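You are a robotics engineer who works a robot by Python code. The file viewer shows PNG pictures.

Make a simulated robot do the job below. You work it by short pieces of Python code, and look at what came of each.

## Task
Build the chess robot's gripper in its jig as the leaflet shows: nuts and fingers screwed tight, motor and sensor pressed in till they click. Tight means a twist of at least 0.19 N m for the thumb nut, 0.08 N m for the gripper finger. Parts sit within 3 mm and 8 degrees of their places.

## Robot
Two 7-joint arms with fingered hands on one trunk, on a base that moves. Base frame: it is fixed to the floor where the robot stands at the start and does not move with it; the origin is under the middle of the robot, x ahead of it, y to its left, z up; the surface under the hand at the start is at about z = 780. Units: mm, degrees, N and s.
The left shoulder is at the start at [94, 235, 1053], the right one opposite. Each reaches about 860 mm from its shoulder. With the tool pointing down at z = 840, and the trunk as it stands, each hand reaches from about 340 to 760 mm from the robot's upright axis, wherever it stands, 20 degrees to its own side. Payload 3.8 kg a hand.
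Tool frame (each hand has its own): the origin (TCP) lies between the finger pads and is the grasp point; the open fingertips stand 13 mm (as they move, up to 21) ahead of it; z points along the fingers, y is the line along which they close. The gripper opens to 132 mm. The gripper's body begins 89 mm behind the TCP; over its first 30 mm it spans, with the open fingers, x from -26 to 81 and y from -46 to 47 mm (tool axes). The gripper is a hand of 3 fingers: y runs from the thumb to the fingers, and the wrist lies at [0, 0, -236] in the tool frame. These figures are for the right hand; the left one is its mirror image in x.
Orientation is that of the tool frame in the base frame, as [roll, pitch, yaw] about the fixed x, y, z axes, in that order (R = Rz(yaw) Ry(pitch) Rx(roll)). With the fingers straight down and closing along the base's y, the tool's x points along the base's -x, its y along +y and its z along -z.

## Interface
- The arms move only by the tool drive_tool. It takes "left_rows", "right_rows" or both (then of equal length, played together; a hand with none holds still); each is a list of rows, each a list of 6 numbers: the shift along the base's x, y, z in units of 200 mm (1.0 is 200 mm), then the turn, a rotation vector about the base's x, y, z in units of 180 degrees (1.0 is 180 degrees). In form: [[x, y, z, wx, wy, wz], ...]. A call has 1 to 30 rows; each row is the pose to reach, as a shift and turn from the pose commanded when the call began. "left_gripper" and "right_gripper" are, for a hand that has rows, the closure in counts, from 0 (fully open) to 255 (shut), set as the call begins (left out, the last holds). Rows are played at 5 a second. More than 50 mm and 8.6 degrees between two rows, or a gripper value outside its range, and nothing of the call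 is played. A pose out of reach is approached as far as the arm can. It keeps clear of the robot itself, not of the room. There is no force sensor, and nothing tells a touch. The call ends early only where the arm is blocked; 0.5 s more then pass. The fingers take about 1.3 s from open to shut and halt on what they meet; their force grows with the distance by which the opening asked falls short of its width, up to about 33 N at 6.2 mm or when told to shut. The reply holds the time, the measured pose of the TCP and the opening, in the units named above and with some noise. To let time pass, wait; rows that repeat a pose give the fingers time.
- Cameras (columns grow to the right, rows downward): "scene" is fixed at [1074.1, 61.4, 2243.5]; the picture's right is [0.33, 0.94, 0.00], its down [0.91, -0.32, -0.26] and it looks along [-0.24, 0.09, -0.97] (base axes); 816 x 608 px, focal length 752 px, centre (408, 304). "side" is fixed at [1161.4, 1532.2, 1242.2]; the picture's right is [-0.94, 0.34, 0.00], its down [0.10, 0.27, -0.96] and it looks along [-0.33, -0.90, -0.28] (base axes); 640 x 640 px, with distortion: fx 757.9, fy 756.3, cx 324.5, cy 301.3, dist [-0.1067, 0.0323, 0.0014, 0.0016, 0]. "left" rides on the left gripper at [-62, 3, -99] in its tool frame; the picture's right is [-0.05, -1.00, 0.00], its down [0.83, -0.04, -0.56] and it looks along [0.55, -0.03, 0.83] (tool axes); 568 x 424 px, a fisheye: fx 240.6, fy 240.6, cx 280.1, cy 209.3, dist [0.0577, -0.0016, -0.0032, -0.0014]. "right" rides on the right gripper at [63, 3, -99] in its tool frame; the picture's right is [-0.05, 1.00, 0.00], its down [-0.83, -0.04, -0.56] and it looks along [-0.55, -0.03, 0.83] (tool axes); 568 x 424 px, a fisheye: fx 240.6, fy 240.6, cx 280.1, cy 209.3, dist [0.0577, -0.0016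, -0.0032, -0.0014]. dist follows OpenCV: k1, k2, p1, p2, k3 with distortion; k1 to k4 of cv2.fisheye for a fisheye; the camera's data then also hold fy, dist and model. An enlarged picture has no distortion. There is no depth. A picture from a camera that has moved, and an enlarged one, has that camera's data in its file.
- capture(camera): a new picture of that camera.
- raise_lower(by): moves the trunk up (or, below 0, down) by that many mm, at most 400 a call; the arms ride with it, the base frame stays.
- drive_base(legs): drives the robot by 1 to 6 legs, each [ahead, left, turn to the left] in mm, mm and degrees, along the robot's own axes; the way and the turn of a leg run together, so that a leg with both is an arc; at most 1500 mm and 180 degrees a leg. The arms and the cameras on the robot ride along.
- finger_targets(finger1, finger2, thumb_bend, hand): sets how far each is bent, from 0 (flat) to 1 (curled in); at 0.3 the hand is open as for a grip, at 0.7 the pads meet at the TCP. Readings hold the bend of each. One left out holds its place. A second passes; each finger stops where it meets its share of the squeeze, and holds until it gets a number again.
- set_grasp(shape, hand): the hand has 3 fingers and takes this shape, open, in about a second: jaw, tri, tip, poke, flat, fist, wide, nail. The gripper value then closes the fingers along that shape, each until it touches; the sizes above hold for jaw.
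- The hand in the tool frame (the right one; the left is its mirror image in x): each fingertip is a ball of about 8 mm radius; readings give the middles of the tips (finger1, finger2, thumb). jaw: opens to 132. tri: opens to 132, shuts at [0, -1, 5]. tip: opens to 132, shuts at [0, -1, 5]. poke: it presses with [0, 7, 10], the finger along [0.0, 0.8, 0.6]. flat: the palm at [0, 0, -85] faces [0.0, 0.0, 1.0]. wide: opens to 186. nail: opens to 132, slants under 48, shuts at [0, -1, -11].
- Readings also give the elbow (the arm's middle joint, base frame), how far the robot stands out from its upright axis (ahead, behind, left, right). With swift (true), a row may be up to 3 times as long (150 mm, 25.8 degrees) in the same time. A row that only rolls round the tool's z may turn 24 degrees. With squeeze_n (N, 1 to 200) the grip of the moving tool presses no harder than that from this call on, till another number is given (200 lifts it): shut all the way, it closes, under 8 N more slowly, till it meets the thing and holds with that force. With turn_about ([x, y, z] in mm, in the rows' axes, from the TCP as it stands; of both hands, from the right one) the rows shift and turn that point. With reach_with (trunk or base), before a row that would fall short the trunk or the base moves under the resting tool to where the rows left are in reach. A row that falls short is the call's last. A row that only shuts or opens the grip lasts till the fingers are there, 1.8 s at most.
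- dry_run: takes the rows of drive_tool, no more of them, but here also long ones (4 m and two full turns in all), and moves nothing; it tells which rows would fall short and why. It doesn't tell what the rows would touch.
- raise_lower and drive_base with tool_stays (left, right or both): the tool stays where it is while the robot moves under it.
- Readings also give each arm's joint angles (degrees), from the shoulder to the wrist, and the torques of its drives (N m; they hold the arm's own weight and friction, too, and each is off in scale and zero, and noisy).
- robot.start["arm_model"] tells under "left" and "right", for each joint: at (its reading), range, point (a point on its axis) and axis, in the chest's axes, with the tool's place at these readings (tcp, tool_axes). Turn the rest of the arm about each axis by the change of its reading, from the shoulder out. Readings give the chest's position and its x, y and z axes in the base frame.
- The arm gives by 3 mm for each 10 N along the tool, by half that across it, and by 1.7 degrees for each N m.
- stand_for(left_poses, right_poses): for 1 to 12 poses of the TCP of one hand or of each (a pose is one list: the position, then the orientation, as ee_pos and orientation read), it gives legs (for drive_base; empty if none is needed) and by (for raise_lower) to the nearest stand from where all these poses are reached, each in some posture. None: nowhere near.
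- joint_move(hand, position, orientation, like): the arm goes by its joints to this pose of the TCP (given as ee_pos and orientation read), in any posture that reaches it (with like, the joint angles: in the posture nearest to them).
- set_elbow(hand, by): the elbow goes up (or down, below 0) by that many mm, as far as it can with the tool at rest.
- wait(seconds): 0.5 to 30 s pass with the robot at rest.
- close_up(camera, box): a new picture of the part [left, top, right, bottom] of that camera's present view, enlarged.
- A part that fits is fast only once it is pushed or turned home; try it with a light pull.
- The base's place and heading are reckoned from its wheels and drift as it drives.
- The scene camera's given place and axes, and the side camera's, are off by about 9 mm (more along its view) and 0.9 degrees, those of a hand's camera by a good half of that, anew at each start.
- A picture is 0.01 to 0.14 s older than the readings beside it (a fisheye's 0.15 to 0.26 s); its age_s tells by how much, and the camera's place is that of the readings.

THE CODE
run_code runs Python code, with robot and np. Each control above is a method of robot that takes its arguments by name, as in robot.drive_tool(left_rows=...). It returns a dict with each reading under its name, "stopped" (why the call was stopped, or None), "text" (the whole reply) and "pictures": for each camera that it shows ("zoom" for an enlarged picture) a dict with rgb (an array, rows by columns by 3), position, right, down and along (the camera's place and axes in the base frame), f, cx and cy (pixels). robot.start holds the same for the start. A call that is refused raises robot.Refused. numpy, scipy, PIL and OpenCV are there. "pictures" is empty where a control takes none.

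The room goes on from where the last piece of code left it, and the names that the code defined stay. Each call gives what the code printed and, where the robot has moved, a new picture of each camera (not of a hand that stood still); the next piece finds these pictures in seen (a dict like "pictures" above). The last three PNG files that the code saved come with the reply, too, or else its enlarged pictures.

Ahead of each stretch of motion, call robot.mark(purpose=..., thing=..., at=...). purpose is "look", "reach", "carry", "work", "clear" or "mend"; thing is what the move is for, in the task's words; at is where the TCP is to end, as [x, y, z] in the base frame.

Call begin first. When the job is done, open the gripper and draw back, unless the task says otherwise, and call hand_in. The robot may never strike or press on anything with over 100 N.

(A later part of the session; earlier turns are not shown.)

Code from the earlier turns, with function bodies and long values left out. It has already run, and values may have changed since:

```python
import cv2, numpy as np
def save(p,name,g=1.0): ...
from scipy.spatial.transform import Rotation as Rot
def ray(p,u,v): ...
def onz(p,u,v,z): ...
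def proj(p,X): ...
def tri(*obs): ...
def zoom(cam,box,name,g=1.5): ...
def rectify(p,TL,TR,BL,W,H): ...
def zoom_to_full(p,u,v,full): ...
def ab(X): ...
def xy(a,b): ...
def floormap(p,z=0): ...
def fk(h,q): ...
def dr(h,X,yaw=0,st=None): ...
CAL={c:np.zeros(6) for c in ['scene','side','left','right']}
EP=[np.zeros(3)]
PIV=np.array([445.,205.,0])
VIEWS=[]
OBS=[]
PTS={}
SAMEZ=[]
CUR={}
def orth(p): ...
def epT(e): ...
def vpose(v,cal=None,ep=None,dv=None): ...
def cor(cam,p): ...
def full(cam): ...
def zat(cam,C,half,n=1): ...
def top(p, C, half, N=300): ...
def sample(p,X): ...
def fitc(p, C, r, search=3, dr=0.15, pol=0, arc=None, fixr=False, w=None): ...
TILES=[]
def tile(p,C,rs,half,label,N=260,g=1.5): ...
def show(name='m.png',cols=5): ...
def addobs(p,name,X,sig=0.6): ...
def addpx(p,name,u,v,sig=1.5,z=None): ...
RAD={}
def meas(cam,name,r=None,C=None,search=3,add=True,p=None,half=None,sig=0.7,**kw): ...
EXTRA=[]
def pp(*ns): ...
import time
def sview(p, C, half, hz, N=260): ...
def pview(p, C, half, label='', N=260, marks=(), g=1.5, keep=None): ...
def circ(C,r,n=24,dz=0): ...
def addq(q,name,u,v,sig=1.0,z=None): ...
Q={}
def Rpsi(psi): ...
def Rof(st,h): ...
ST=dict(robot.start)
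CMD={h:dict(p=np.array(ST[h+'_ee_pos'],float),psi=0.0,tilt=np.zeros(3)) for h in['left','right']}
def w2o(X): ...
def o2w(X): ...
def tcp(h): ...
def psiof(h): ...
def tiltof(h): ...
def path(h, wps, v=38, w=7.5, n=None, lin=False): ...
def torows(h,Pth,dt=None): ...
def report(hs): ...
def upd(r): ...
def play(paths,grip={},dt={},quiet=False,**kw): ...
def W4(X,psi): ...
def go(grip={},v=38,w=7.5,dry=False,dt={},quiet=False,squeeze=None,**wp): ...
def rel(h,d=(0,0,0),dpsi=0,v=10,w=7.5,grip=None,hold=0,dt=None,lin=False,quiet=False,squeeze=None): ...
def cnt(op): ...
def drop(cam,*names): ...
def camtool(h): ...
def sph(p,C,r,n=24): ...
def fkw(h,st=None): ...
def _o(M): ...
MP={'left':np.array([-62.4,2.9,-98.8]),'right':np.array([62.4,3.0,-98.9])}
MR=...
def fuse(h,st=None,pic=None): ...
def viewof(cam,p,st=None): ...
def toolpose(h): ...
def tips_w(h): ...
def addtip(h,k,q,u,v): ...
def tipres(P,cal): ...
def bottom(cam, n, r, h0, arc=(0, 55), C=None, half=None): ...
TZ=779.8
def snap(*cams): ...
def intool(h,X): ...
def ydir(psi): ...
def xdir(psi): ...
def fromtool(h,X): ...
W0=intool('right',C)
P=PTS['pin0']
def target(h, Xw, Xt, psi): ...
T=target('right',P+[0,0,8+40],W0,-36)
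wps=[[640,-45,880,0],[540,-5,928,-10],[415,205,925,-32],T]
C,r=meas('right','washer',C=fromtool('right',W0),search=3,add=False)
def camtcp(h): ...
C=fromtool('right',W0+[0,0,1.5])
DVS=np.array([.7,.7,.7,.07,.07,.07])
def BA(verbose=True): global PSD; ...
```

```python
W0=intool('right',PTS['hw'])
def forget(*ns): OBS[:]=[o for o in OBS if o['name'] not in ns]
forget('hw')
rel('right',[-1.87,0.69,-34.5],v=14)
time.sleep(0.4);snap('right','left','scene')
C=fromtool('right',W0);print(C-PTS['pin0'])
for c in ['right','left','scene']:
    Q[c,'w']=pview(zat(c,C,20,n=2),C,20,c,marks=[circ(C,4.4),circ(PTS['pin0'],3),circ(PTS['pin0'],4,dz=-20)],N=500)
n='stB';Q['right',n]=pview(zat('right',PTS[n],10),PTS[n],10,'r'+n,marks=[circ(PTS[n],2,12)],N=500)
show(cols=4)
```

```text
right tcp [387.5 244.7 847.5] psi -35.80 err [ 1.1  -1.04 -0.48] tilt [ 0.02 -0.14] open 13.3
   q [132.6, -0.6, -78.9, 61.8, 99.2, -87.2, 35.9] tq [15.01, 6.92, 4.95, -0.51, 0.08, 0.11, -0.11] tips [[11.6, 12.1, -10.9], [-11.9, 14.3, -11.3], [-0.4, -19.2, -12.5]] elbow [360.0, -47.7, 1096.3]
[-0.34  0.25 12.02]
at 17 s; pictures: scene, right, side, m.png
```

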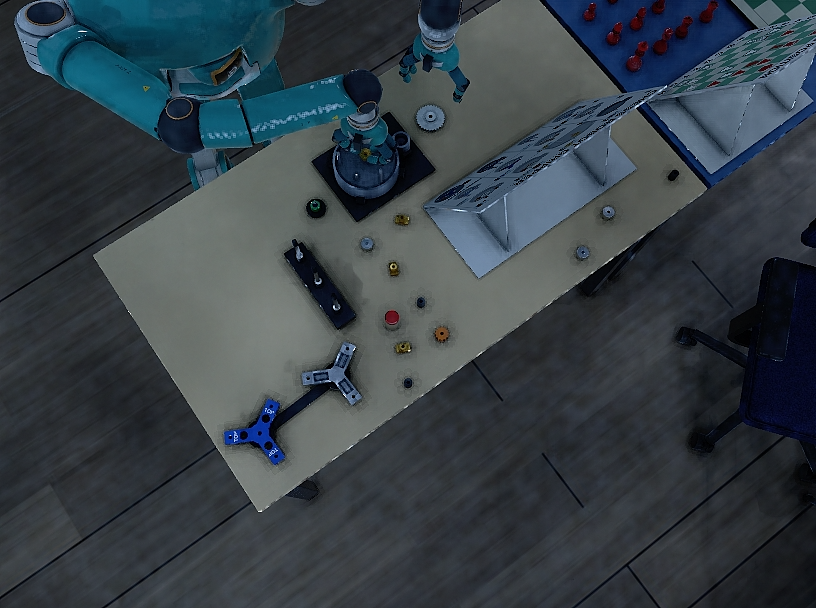

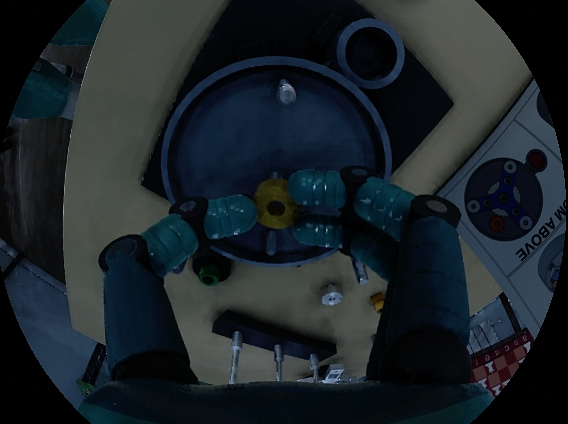

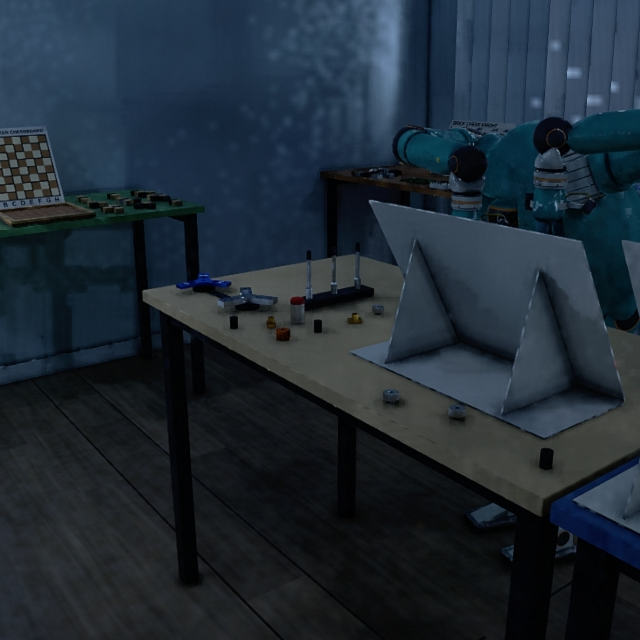

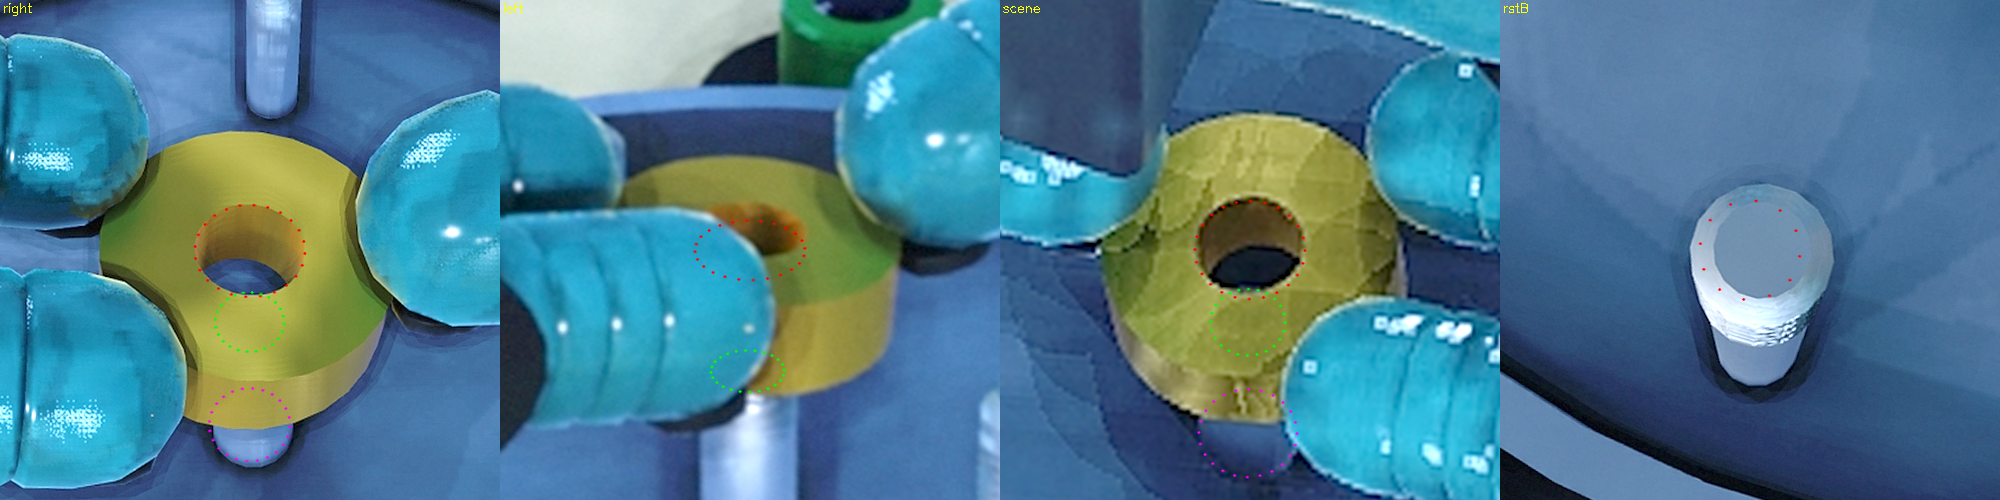

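```python
rel('right',[-0.2,-0.1,-24.3],v=5)
time.sleep(0.3);snap('right','left','scene')
C=fromtool('right',W0);print(C-PTS['pin0'])
for c in ['right','left','scene']:
    Q[c,'w']=pview(zat(c,C,20,n=2),C,20,c,marks=[circ(C,4.4),circ(PTS['pin0'],3)],N=400)
show(cols=4)
```

```text
right tcp [386.3 245.1 823.7] psi -35.80 err [ 0.1  -0.54  0.02] tilt [ 0.08 -0.06] open 13.2
   q [130.2, -1.2, -80.2, 62.3, 97.4, -85.4, 36.3] tq [13.27, 4.49, 5.32, 0.85, 0.82, -0.27, -0.11] tips [[11.6, 12.1, -10.9], [-11.9, 14.3, -11.3], [0.1, -18.1, -12.8]] elbow [360.1, -49.0, 1082.1]
[ -0.94   0.01 -12.24]
at 19 s; pictures: scene, right, side, m.png
```

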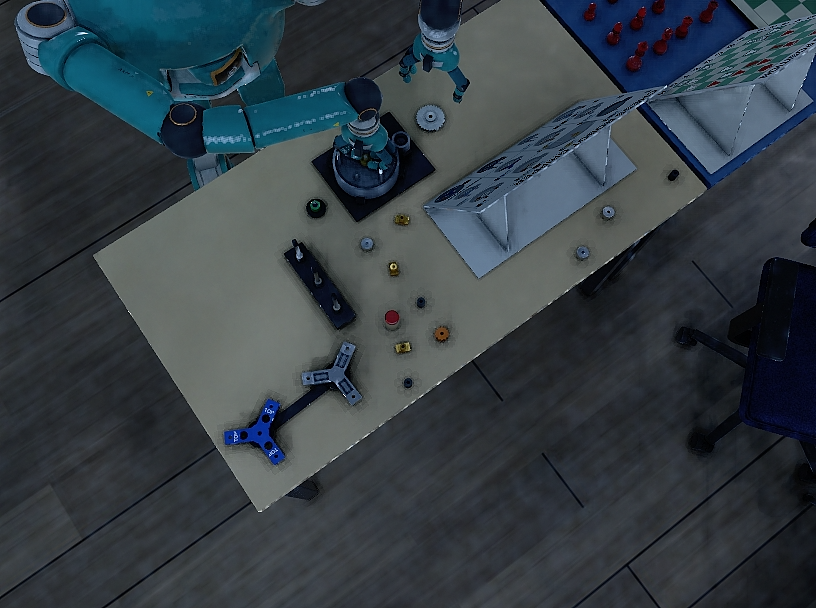

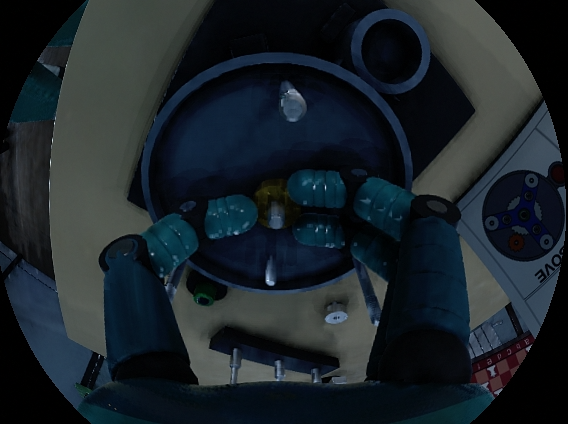

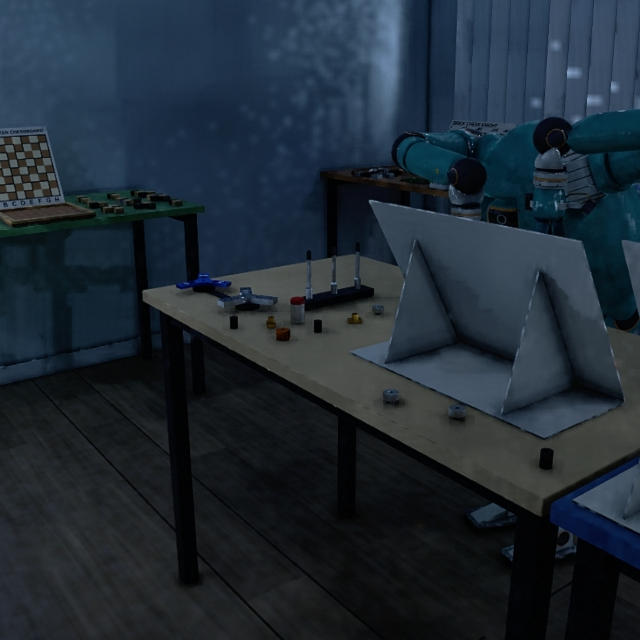

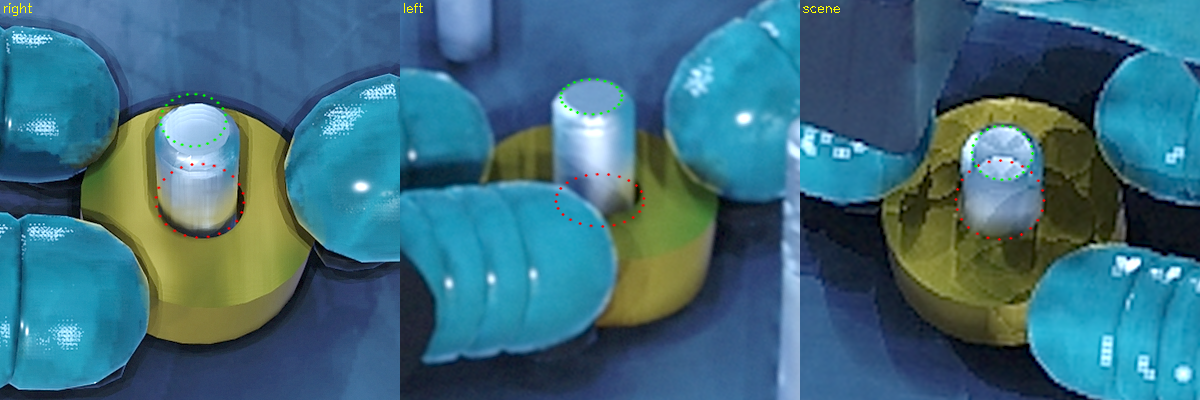

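```python
robot.mark(purpose='clear',thing='washer',at=[345,70,925])
rel('right',[0,0,0.8],grip=cnt(27),hold=2)
c=o2w(CMD['right']['p']);G=PTS['gear']-1.0*ydir(131)
wr=[[c[0],c[1],860,-36],[c[0],c[1],895,-36],[375,190,922,-10],[345,70,925,75]]
wl=[[*G[:2],816,131]]
go(dry=True,right=wr,left=wl)
go(right=wr,left=wl,grip={'left':cnt(80)})
time.sleep(0.4);snap('right','left','scene')
print(meas('left','gear',search=2))
PTS['wsh']=PTS['pin0']+[0,0,-12];RAD['wsh']=(12,dict(dr=0.05))
for c in ['scene','left','right']: print(meas(c,'wsh',search=2,arc=(0,110)))
for n in ['stA','stB','stC','pin0','pin1']:
    Q['right',n]=pview(zat('right',PTS[n],10),PTS[n],10,'r'+n,marks=[circ(PTS[n],2 if n!='pin0' else 3,12)])
show(cols=5)
```

```text
right tcp [387.4 244.2 824.2] psi -35.80 err [ 1.2  -1.44 -0.28] tilt [ 0.02 -0.14] open 26.5
   q [130.2, -1.1, -80.1, 62.4, 97.4, -85.5, 36.4] tq [15.08, 6.37, 5.11, -0.07, 0.09, -0.04, -0.08] tips [[12.6, 21.9, -11.1], [-12.3, 21.6, -9.9], [0.1, -22.1, -12.2]] elbow [360.1, -49.0, 1082.1]
20 rows; every row is in reach
right tcp [344.7  70.5 924.9] psi 75.00 err [-0.3  0.5 -0.1] tilt [0.22 0.04] open 26.5
   q [125.5, 29.9, -64.7, 109.6, 101.8, -98.2, -56.0] tq [13.73, 4.78, 5.47, -0.32, 0.0, -0.07, -0.08] tips [[12.6, 21.9, -11.1], [-12.3, 21.6, -9.9], [0.1, -22.1, -12.2]] elbow [412.7, -219.9, 1114.9]
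left tcp [320.3 411.  816.7] psi 130.80 err [ 0.12 -0.55  0.7 ] tilt [-0.23 -0.2 ] open 79.0
   q [93.7, 125.1, -80.1, 135.9, -81.3, 66.8, 74.0] tq [3.11, 8.02, 8.71, -1.6, 0.04, 0.08, -0.08] tips [[-12.2, 47.8, 6.5], [11.8, 48.6, 5.9], [-0.2, -49.2, 3.5]] elbow [74.1, 536.2, 1165.7]
(array([320.32, 410.6 , 792.71]), np.float64(11.07096909735036))
(array([388.6 , 243.61, 831.16]), np.float64(11.954132881682602))
(array([387.63, 245.05, 831.16]), np.float64(11.832613983646997))
(array([387.39, 242.88, 831.16]), np.float64(11.907291057569543))
at 25 s; pictures: scene, right, left, side, m.png
```

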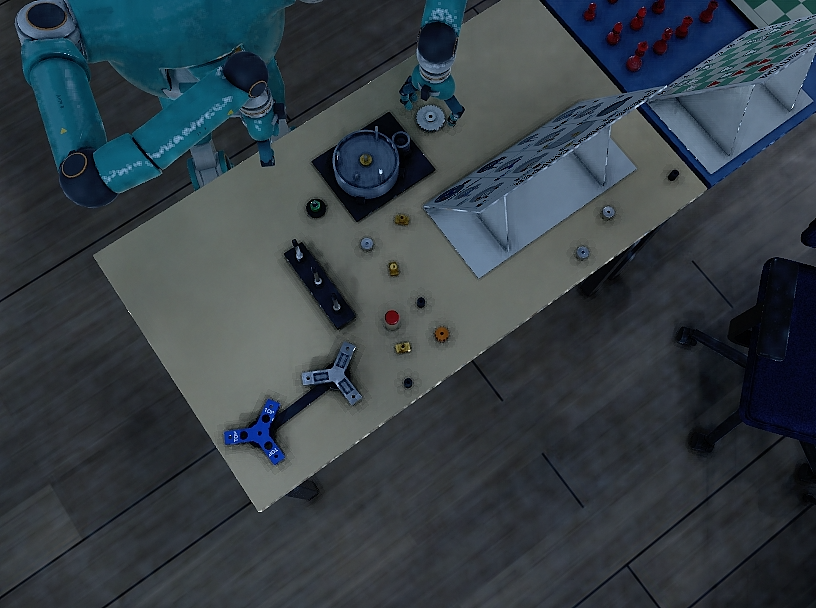

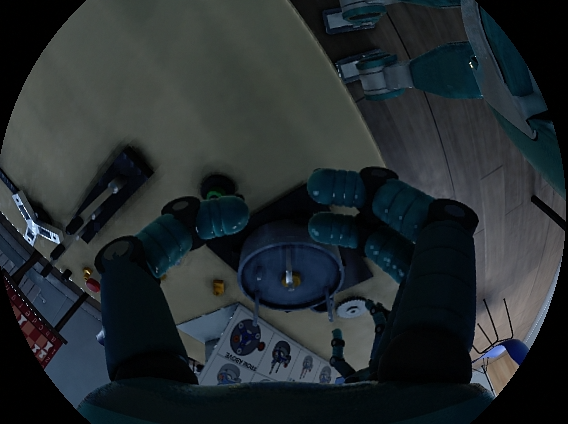

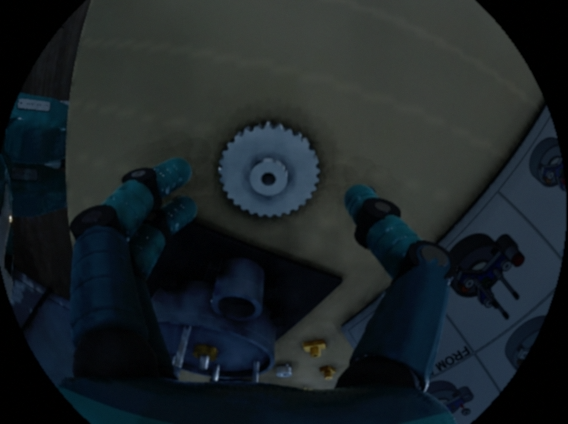

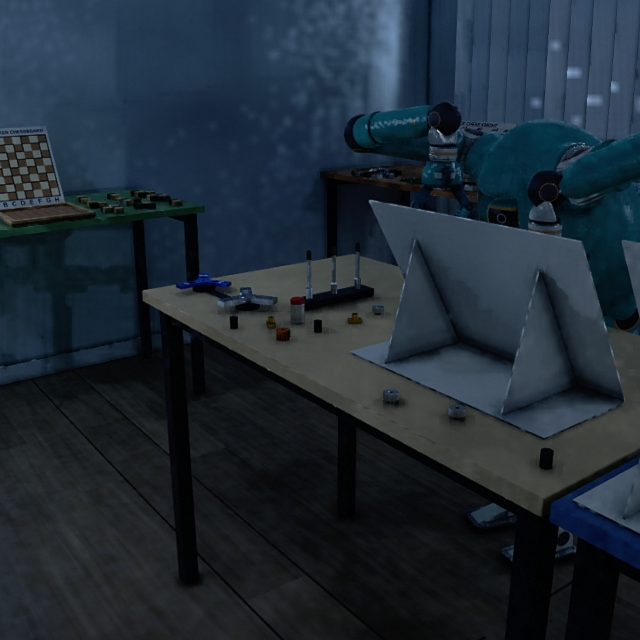

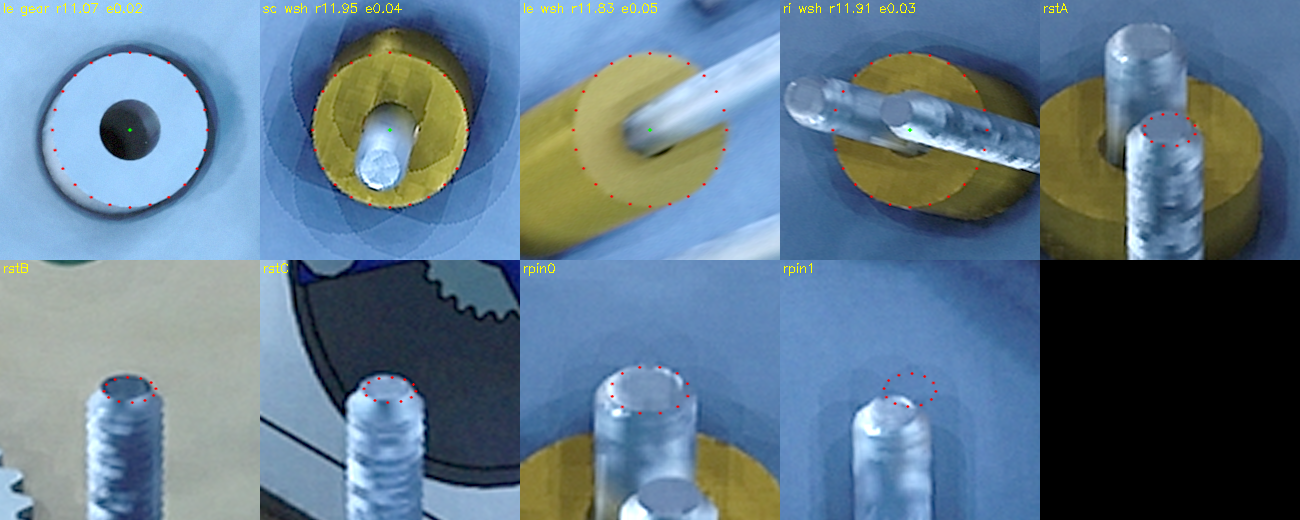

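```python
SAMEZ.remove(['pin0','pin1'])
for n,(u,v) in dict(stA=(1165,131),stB=(126,386),stC=(385,388),pin0=(646,388),pin1=(892,409)).items(): addq(Q['right',n],n,u%260,v%260,1.0)
BA();pp('gear','wsh','pin0','pin1','stA','stB','stC');g=intool('left',PTS['gear']);print(g)
t,R=toolpose('left');d=PTS['gear']-1.0*ydir(131)-t;d[2]=TZ+13.8-t[2];print(d)
robot.mark(purpose='reach',thing='big gear',at=[*(t+d)])
rel('left',d,v=9)
rel('left',[0,0,0],grip=255,squeeze=10)
time.sleep(0.3);snap('left')
C,r=meas('left','gear',search=3,add=False);G0=intool('left',C);print(C,r,G0,toolpose('left')[0])
pview(zat('left',C,55),C,55,N=500);show()
```

```text
scene [ 6.92 -5.31 18.83  0.67  0.83 -0.18] +- [3.71 3.5  2.4  0.13 0.14 0.08]
side [ 1.19  2.02 -0.94  0.12  0.13  0.3 ] +- [3.65 3.23 4.3  0.12 0.14 0.19]
left [ 5.91  1.52 -3.12 -0.04 -0.06  0.14] +- [0.58 0.53 0.81 0.11 0.11 0.09]
right [ 1.07  3.38 -2.25  0.41 -0.09  0.48] +- [0.45 0.48 0.9  0.1  0.1  0.1 ]
rms 0.35 bad []
gear [319.59 410.92 793.04] +- [0.5  0.53 0.95]
wsh [387.99 243.75 830.29] +- [0.44 0.46 0.86]
pin0 [388.44 243.75 843.38] +- [0.42 0.41 0.84]
pin1 [419.63 214.11 841.55] +- [0.43 0.41 0.85]
stA [375.59 191.27 876.13] +- [0.43 0.42 0.81]
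stB [349.4  281.11 876.14] +- [0.45 0.43 0.81]
stC [440.21 258.96 876.17] +- [0.42 0.4  0.81]
[ 0.03  0.55 23.59]
[  0.29   0.21 -23.03]
left tcp [321.3 409.5 795. ] psi 130.80 err [ 0.83 -2.26  2.03] tilt [-0.23 -0.2 ] open 79.1
   q [91.1, 123.0, -82.1, 135.7, -84.8, 63.3, 75.6] tq [2.33, 7.6, 6.81, -1.58, 0.04, -0.2, -0.08] tips [[-12.4, 48.0, 4.5], [11.7, 48.1, 4.9], [-0.2, -49.2, 3.5]] elbow [86.1, 540.7, 1163.2]
left tcp [320.8 409.2 794.9] psi 130.80 err [ 0.33 -2.56  1.93] tilt [-0.23 -0.2 ] open 53.8
   q [91.1, 123.0, -82.1, 135.6, -84.6, 63.3, 75.5] tq [2.73, 7.93, 7.81, -1.68, -0.25, -0.11, -0.09] tips [[-11.5, 36.7, 5.2], [11.9, 37.0, 4.3], [-0.1, -34.5, 4.7]] elbow [86.1, 540.7, 1163.2]
[319.59 409.42 793.04] 11.038590424346047 [-0.56  0.86  1.59] [320.61 409.56 794.63]
at 28 s; pictures: scene, left, side, m.png
```

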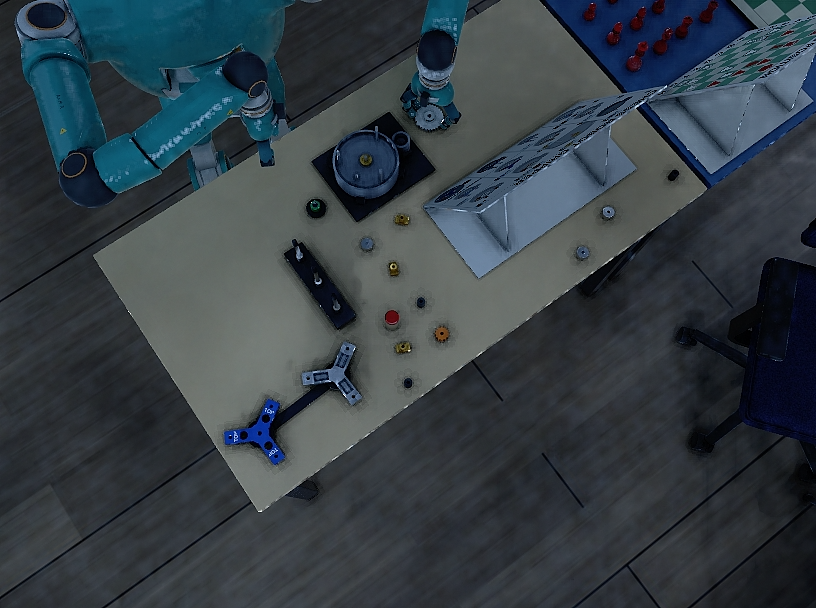

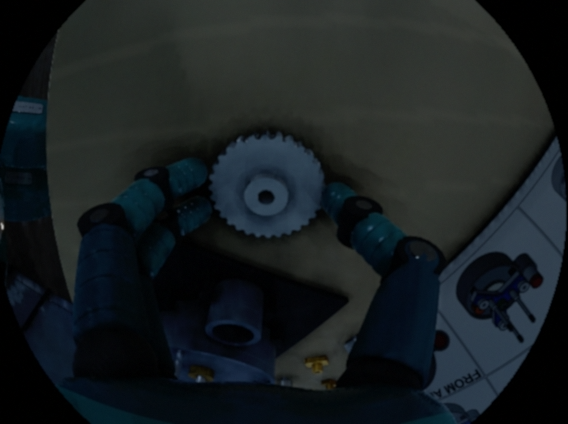

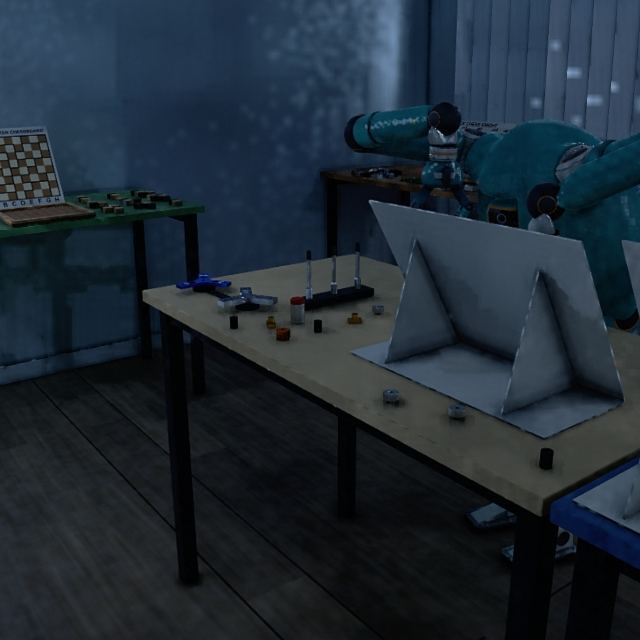

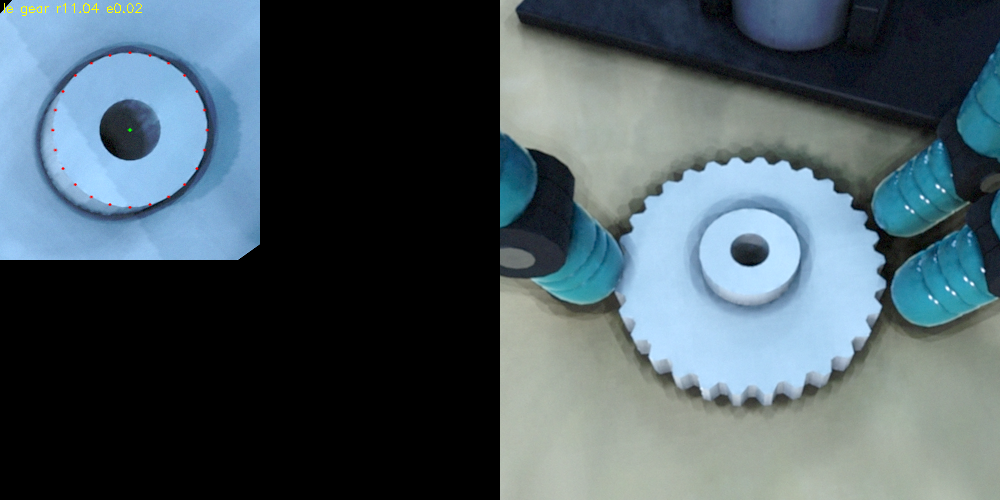

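```python
robot.mark(purpose='carry',thing='big gear',at=[388,244,845])
rel('left',[0,0,30],v=8,lin=True)
time.sleep(0.3);snap('left','right','scene')
C,r=meas('left','gear',C=fromtool('left',G0),search=3,add=False);print(C,r,intool('left',C),toolpose('left')[0])
for c in ['left','right','scene']: pview(zat(c,C,50),C,50,N=450,marks=[circ(C,11),circ(C,30.5,48,-5)])
show()
```

```text
left tcp [318.8 411.4 823.4] psi 130.80 err [-1.67 -0.36  0.43] tilt [-0.08 -0.07] open 34.7
   q [93.1, 125.9, -78.3, 136.1, -80.0, 67.5, 73.5] tq [3.3, 7.4, 8.28, -1.62, -0.02, 0.0, -0.05] tips [[-12.6, 24.2, 2.7], [12.7, 23.7, 4.4], [0.3, -17.1, 1.1]] elbow [73.3, 536.9, 1171.1]
[315.04 407.87 822.07] 11.45662032150388 [0.   5.47 1.6 ] [319.18 411.45 823.66]
at 30 s; pictures: scene, left, side, m.png
```

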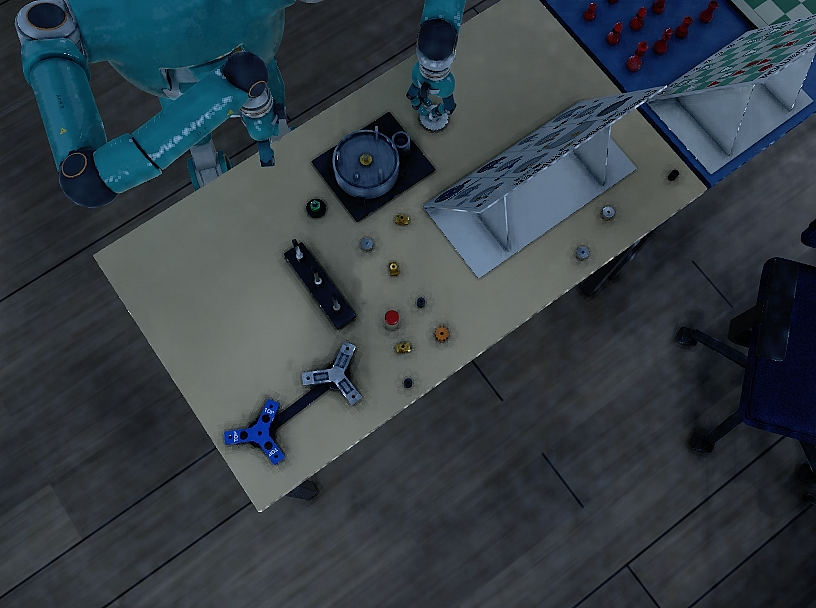

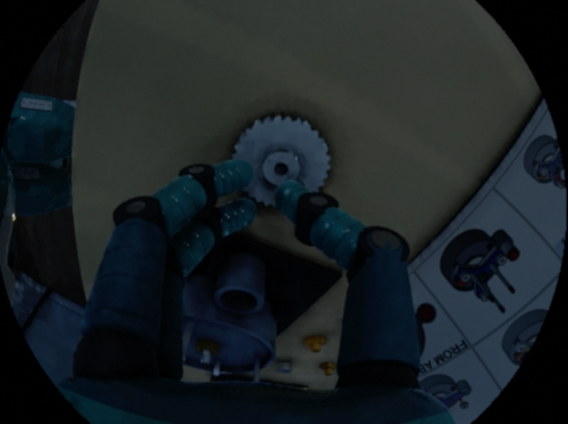

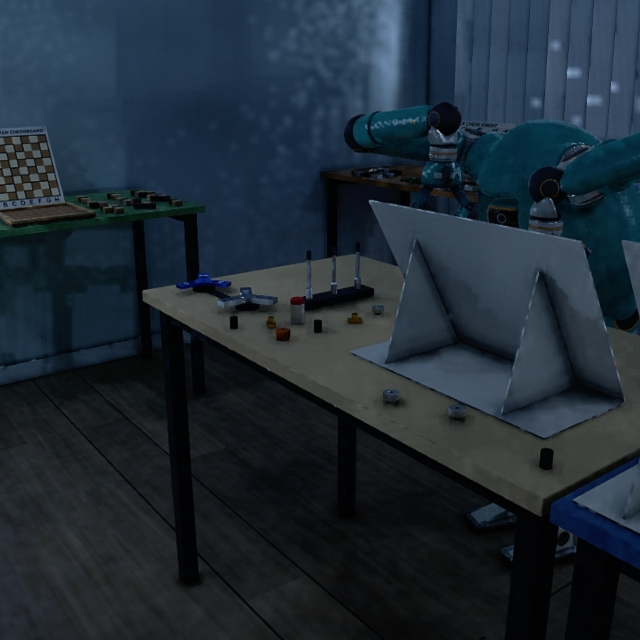

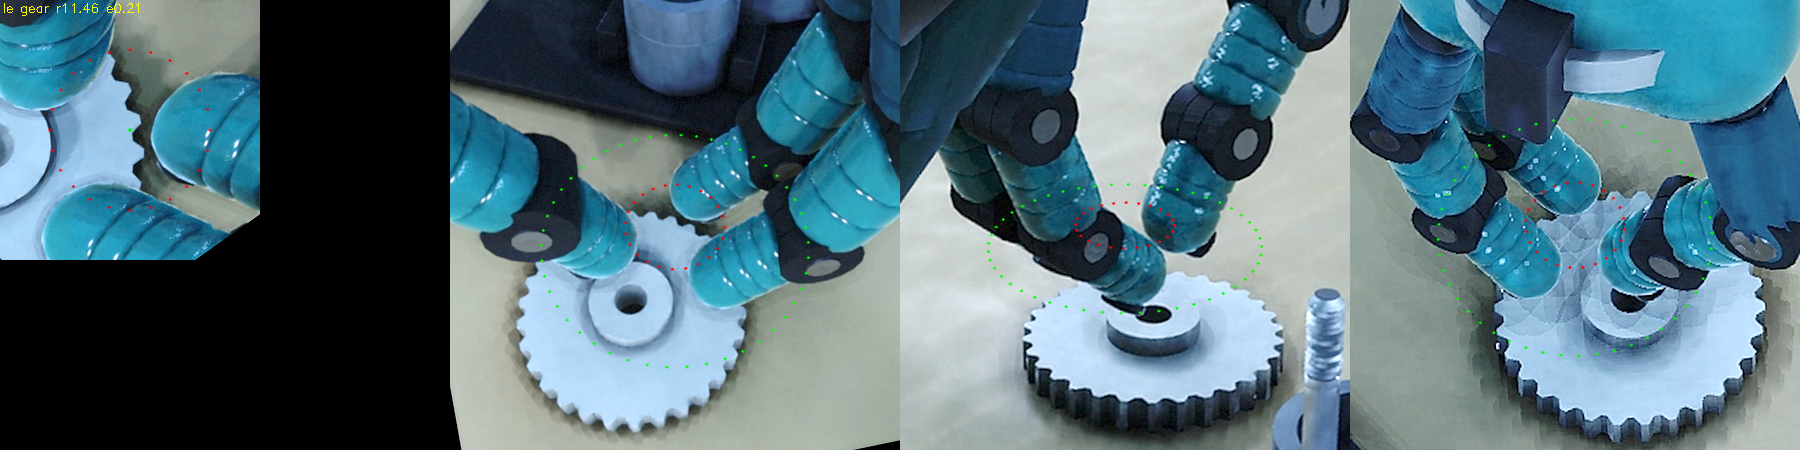

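```python
forget('gear');snap('left','right','scene')
PTS['gear']=PTS['gear']+np.array([4,4,0]);gz=PTS['gear'][2]
Cs=[meas(c,'gear',search=5,add=False,arc=(0,120) if c!='right' else (0,90))[0] for c in ['left','right','scene']];print(Cs);show()
```

```text
[array([321.62, 419.56, 793.04]), array([321.35, 418.42, 793.04]), array([321.53, 418.55, 793.04])]
at 30 s; pictures: m.png
```

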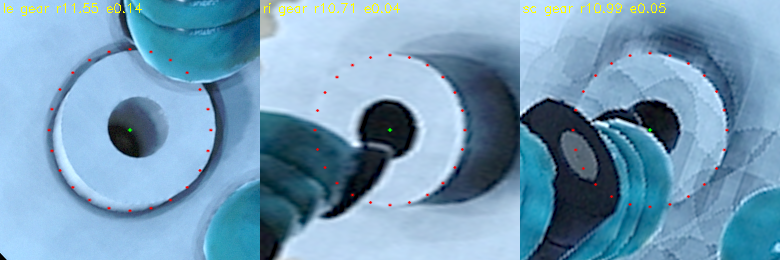

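```python
PTS['gear']=np.array([321.5,418.5,793.04])
t,R=toolpose('left');d=PTS['gear']-1.0*ydir(131)-t;d[2]=0
robot.mark(purpose='mend',thing='big gear',at=[321,419,794])
c=CMD['left']['p'].copy()
p=np.array([[*(c+d*0.5),131],[*(c+d),131],[*(c+d+[0,0,-3]),131],[*(c+d+[0,0,-10]),131],[*(c+d+[0,0,-18]),131],[*(c+d+[0,0,-25]),131],[*(c+d+[0,0,-29]),131]])
play({'left':p},grip={'left':cnt(76)})
time.sleep(0.4);snap('left','right','scene')
C,r=meas('left','gear',search=3,add=False);print(C,r,intool('left',C),toolpose('left')[0]);TILES.clear()
T=tips_w('left');print(T)
for k in range(3):
    p=zat('right',T[k],18,n=2);pview(p,T[k],18,N=450,marks=[sph(p,T[k],8),circ(PTS['gear'],30.5,96,-5),circ(PTS['gear'],30.5,96,-13),[T[k][:2].tolist()+[TZ]]])
for k in [0,2]:
    p=zat('left',T[k],18,n=2);pview(p,T[k],18,N=450,marks=[sph(p,T[k],8),circ(C,30.5,96,-5),circ(C,30.5,96,-13)])
show(cols=3)
```

```text
left tcp [323.7 418.8 793.7] psi 130.80 err [ 0.15 -0.66 -0.27] tilt [-0.15 -0.13] open 76.3
   q [91.5, 123.6, -82.4, 134.2, -83.8, 63.4, 73.3] tq [2.45, 6.44, 7.16, -1.14, 0.09, -0.18, -0.1] tips [[-11.1, 46.3, 5.5], [11.9, 45.4, 4.7], [0.0, -46.9, 4.4]] elbow [83.0, 538.8, 1161.9]
[320.93 419.14 793.04] 10.854227166225082 [-1.13  1.73  0.91] [322.98 419.41 793.94]
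[[280.66 397.56 788.61]
 [296.36 380.73 789.43]
 [358.49 450.03 789.36]]
at 32 s; pictures: scene, left, side, m.png
```

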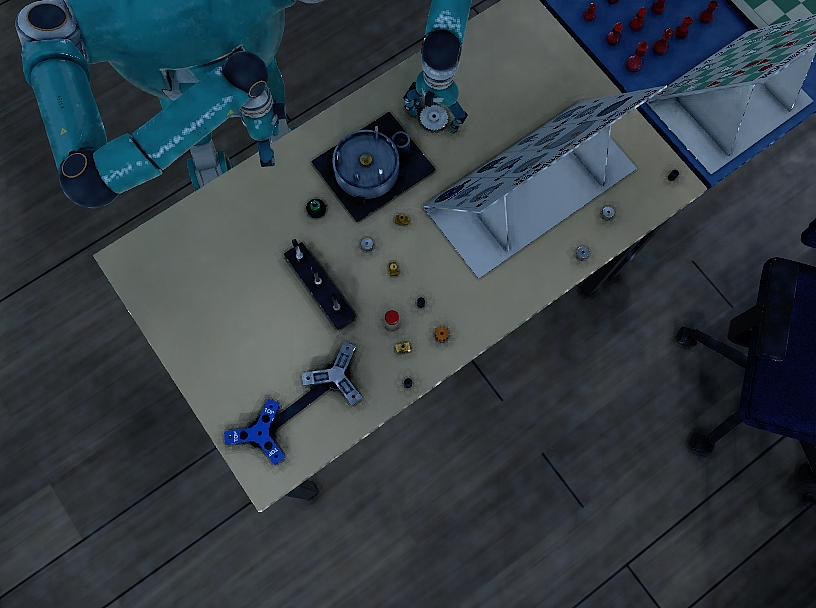

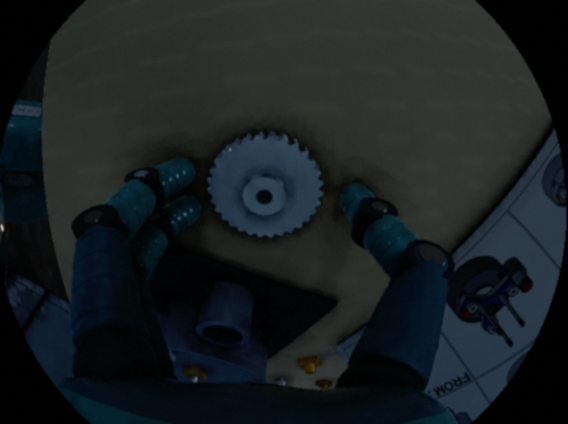

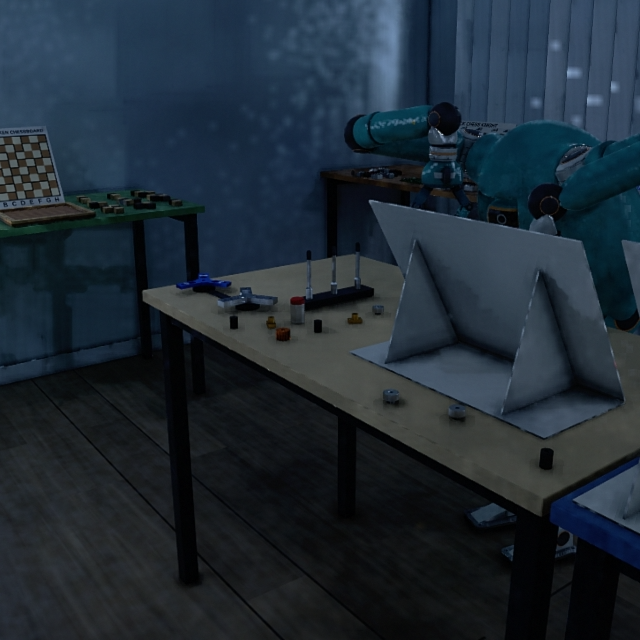

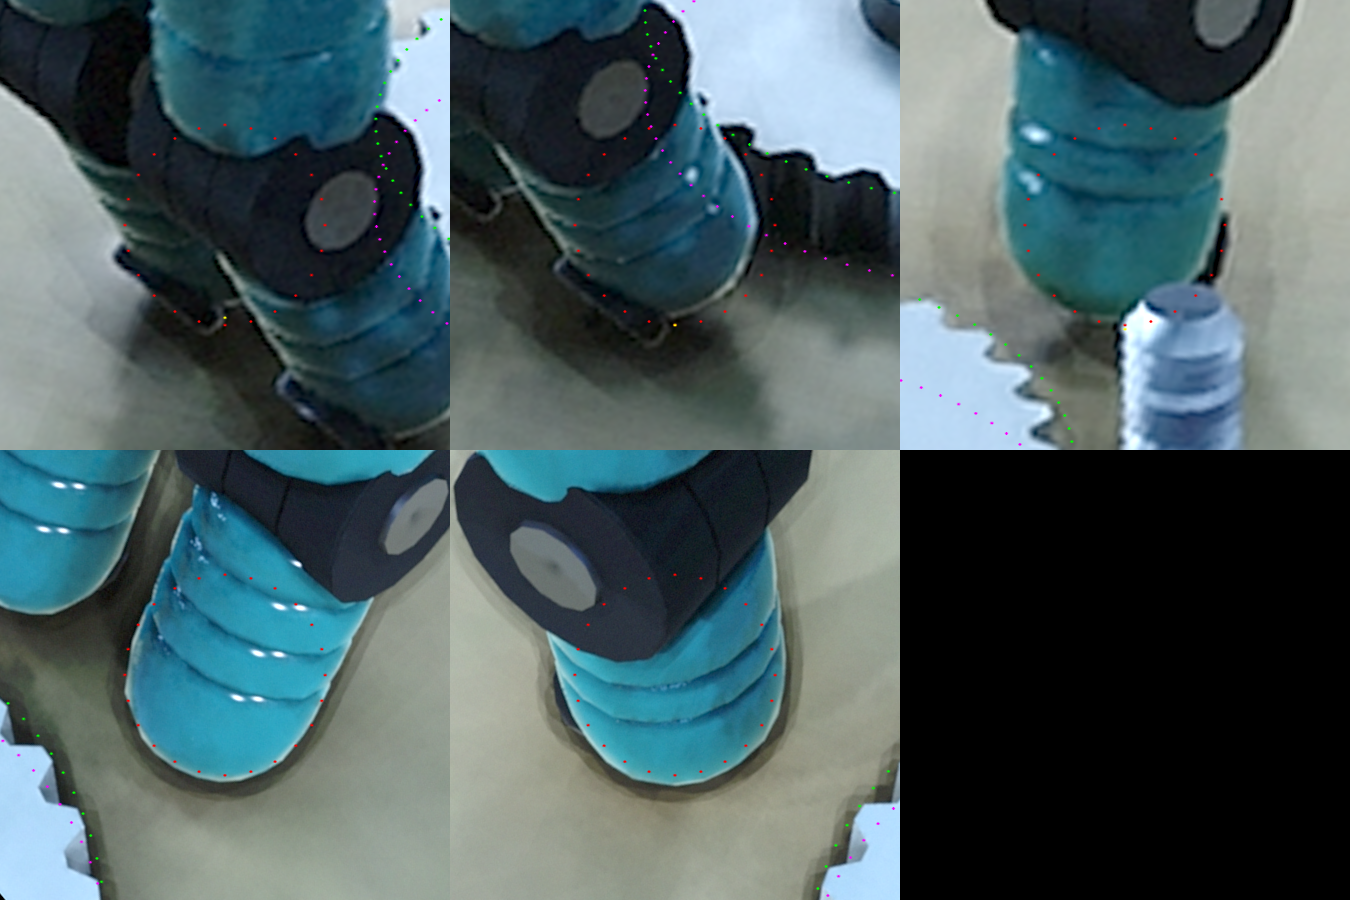

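```python
rel('left',0.8*ydir(131)+1.0*xdir(131)*0,grip=255,squeeze=15,hold=1)
rel('left',[0,0,0.8],hold=3)
time.sleep(0.3);snap('left','right','scene')
C,r=meas('left','gear',search=3,add=False);G0=intool('left',C);print(C,r,G0,toolpose('left')[0]);TILES.clear()
T=tips_w('left');print(T,np.linalg.norm((T-C)[:,:2],axis=1))
for k in [1,2]:
    p=zat('right',T[k],18,n=2);pview(p,T[k],18,N=400,marks=[sph(p,T[k],8)])
for k in [0,1,2]:
    p=zat('left',T[k],18,n=2);pview(p,T[k],18,N=400,marks=[sph(p,T[k],8)])
pview(zat('scene',C,50),C,50,N=400)
show(cols=3)
```

```text
left tcp [322.5 418.9 794.8] psi 130.80 err [-0.44 -0.04  0.83] tilt [-0.15 -0.13] open 51.4
   q [91.4, 123.6, -82.3, 134.4, -83.9, 63.4, 73.5] tq [2.64, 7.7, 6.98, -0.96, -0.14, -0.05, -0.02] tips [[-12.3, 35.1, 5.2], [12.0, 34.8, 5.3], [-0.5, -34.5, 5.1]] elbow [83.0, 538.8, 1161.9]
left tcp [322.2 418.6 795.2] psi 130.80 err [-0.74 -0.34  0.43] tilt [-0.08 -0.07] open 49.1
   q [91.5, 123.7, -82.2, 134.6, -83.9, 63.4, 73.7] tq [3.25, 8.23, 8.08, -1.6, 0.01, 0.11, -0.11] tips [[-11.6, 33.9, 4.1], [12.2, 32.7, 4.8], [0.5, -32.0, 3.7]] elbow [81.2, 536.7, 1163.1]
[320.59 418.15 793.04] 11.045051587178351 [-0.78  1.39  2.18] [322.16 418.47 795.22]
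[[288.91 405.1  791.16]
 [305.36 387.86 790.48]
 [346.71 438.98 791.47]] [34.26 33.9  33.42]
at 34 s; pictures: scene, left, side, m.png
```

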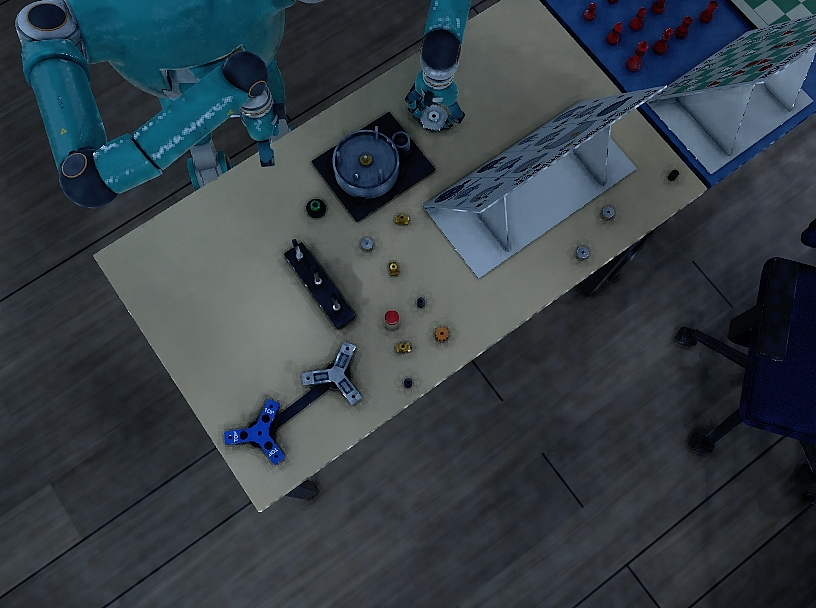

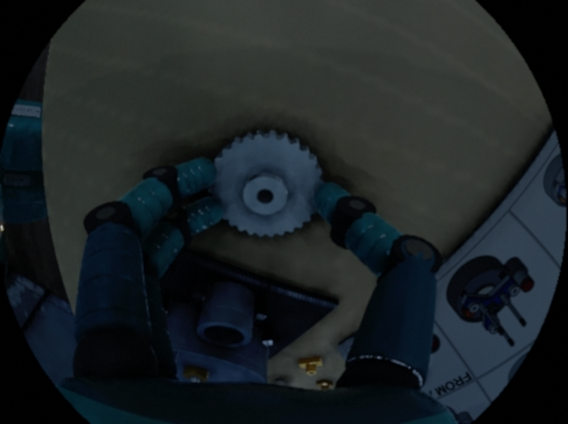

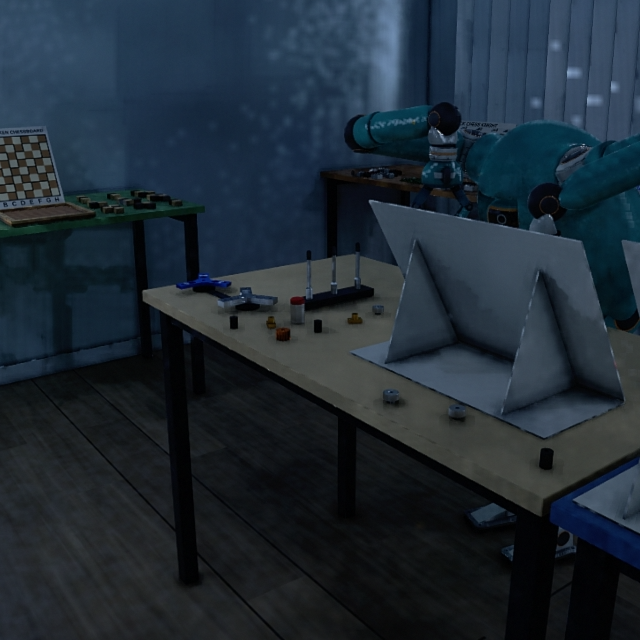

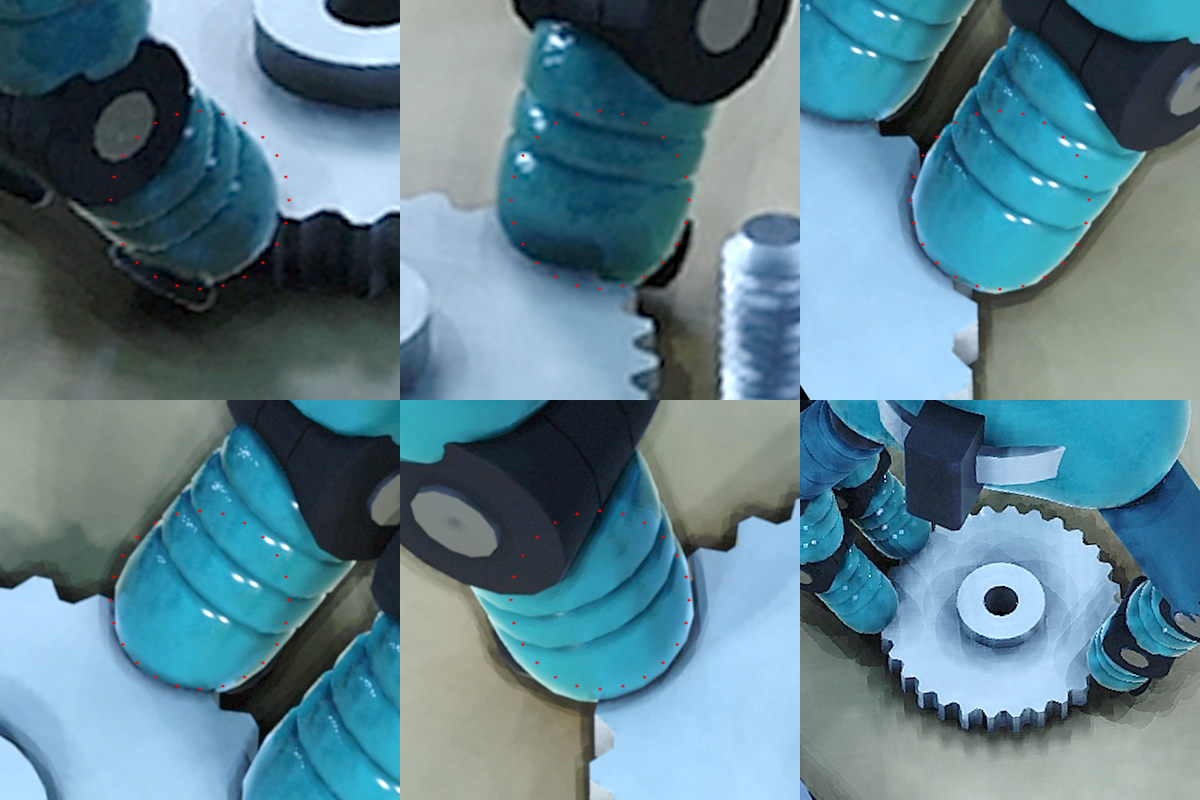

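```python
rel('left',[0,0,4],v=1.4,lin=True,hold=1)
time.sleep(0.3);snap('left','right','scene')
C,r=meas('left','gear',C=fromtool('left',G0),search=4,add=False);print(C,r,intool('left',C),toolpose('left')[0]);TILES.clear()
for c in ['left','right','scene']: pview(zat(c,C,50),C,50,N=500,marks=[circ(C,11),circ(C,29.7,48,-5)])
show()
```

```text
left tcp [323.1 419.4 799.2] psi 130.80 err [0.16 0.46 0.43] tilt [0. 0.] open 41.6
   q [91.7, 124.3, -81.7, 134.6, -83.3, 64.0, 73.2] tq [2.84, 6.59, 8.04, -1.87, 0.06, 0.09, -0.07] tips [[-11.6, 29.6, 4.4], [12.7, 28.3, 4.7], [0.0, -27.4, 2.3]] elbow [83.3, 538.3, 1163.3]
[322.84 422.69 797.61] 10.49886685505726 [-2.09 -2.62  2.18] [322.22 419.4  799.79]
at 35 s; pictures: scene, left, side, m.png
```

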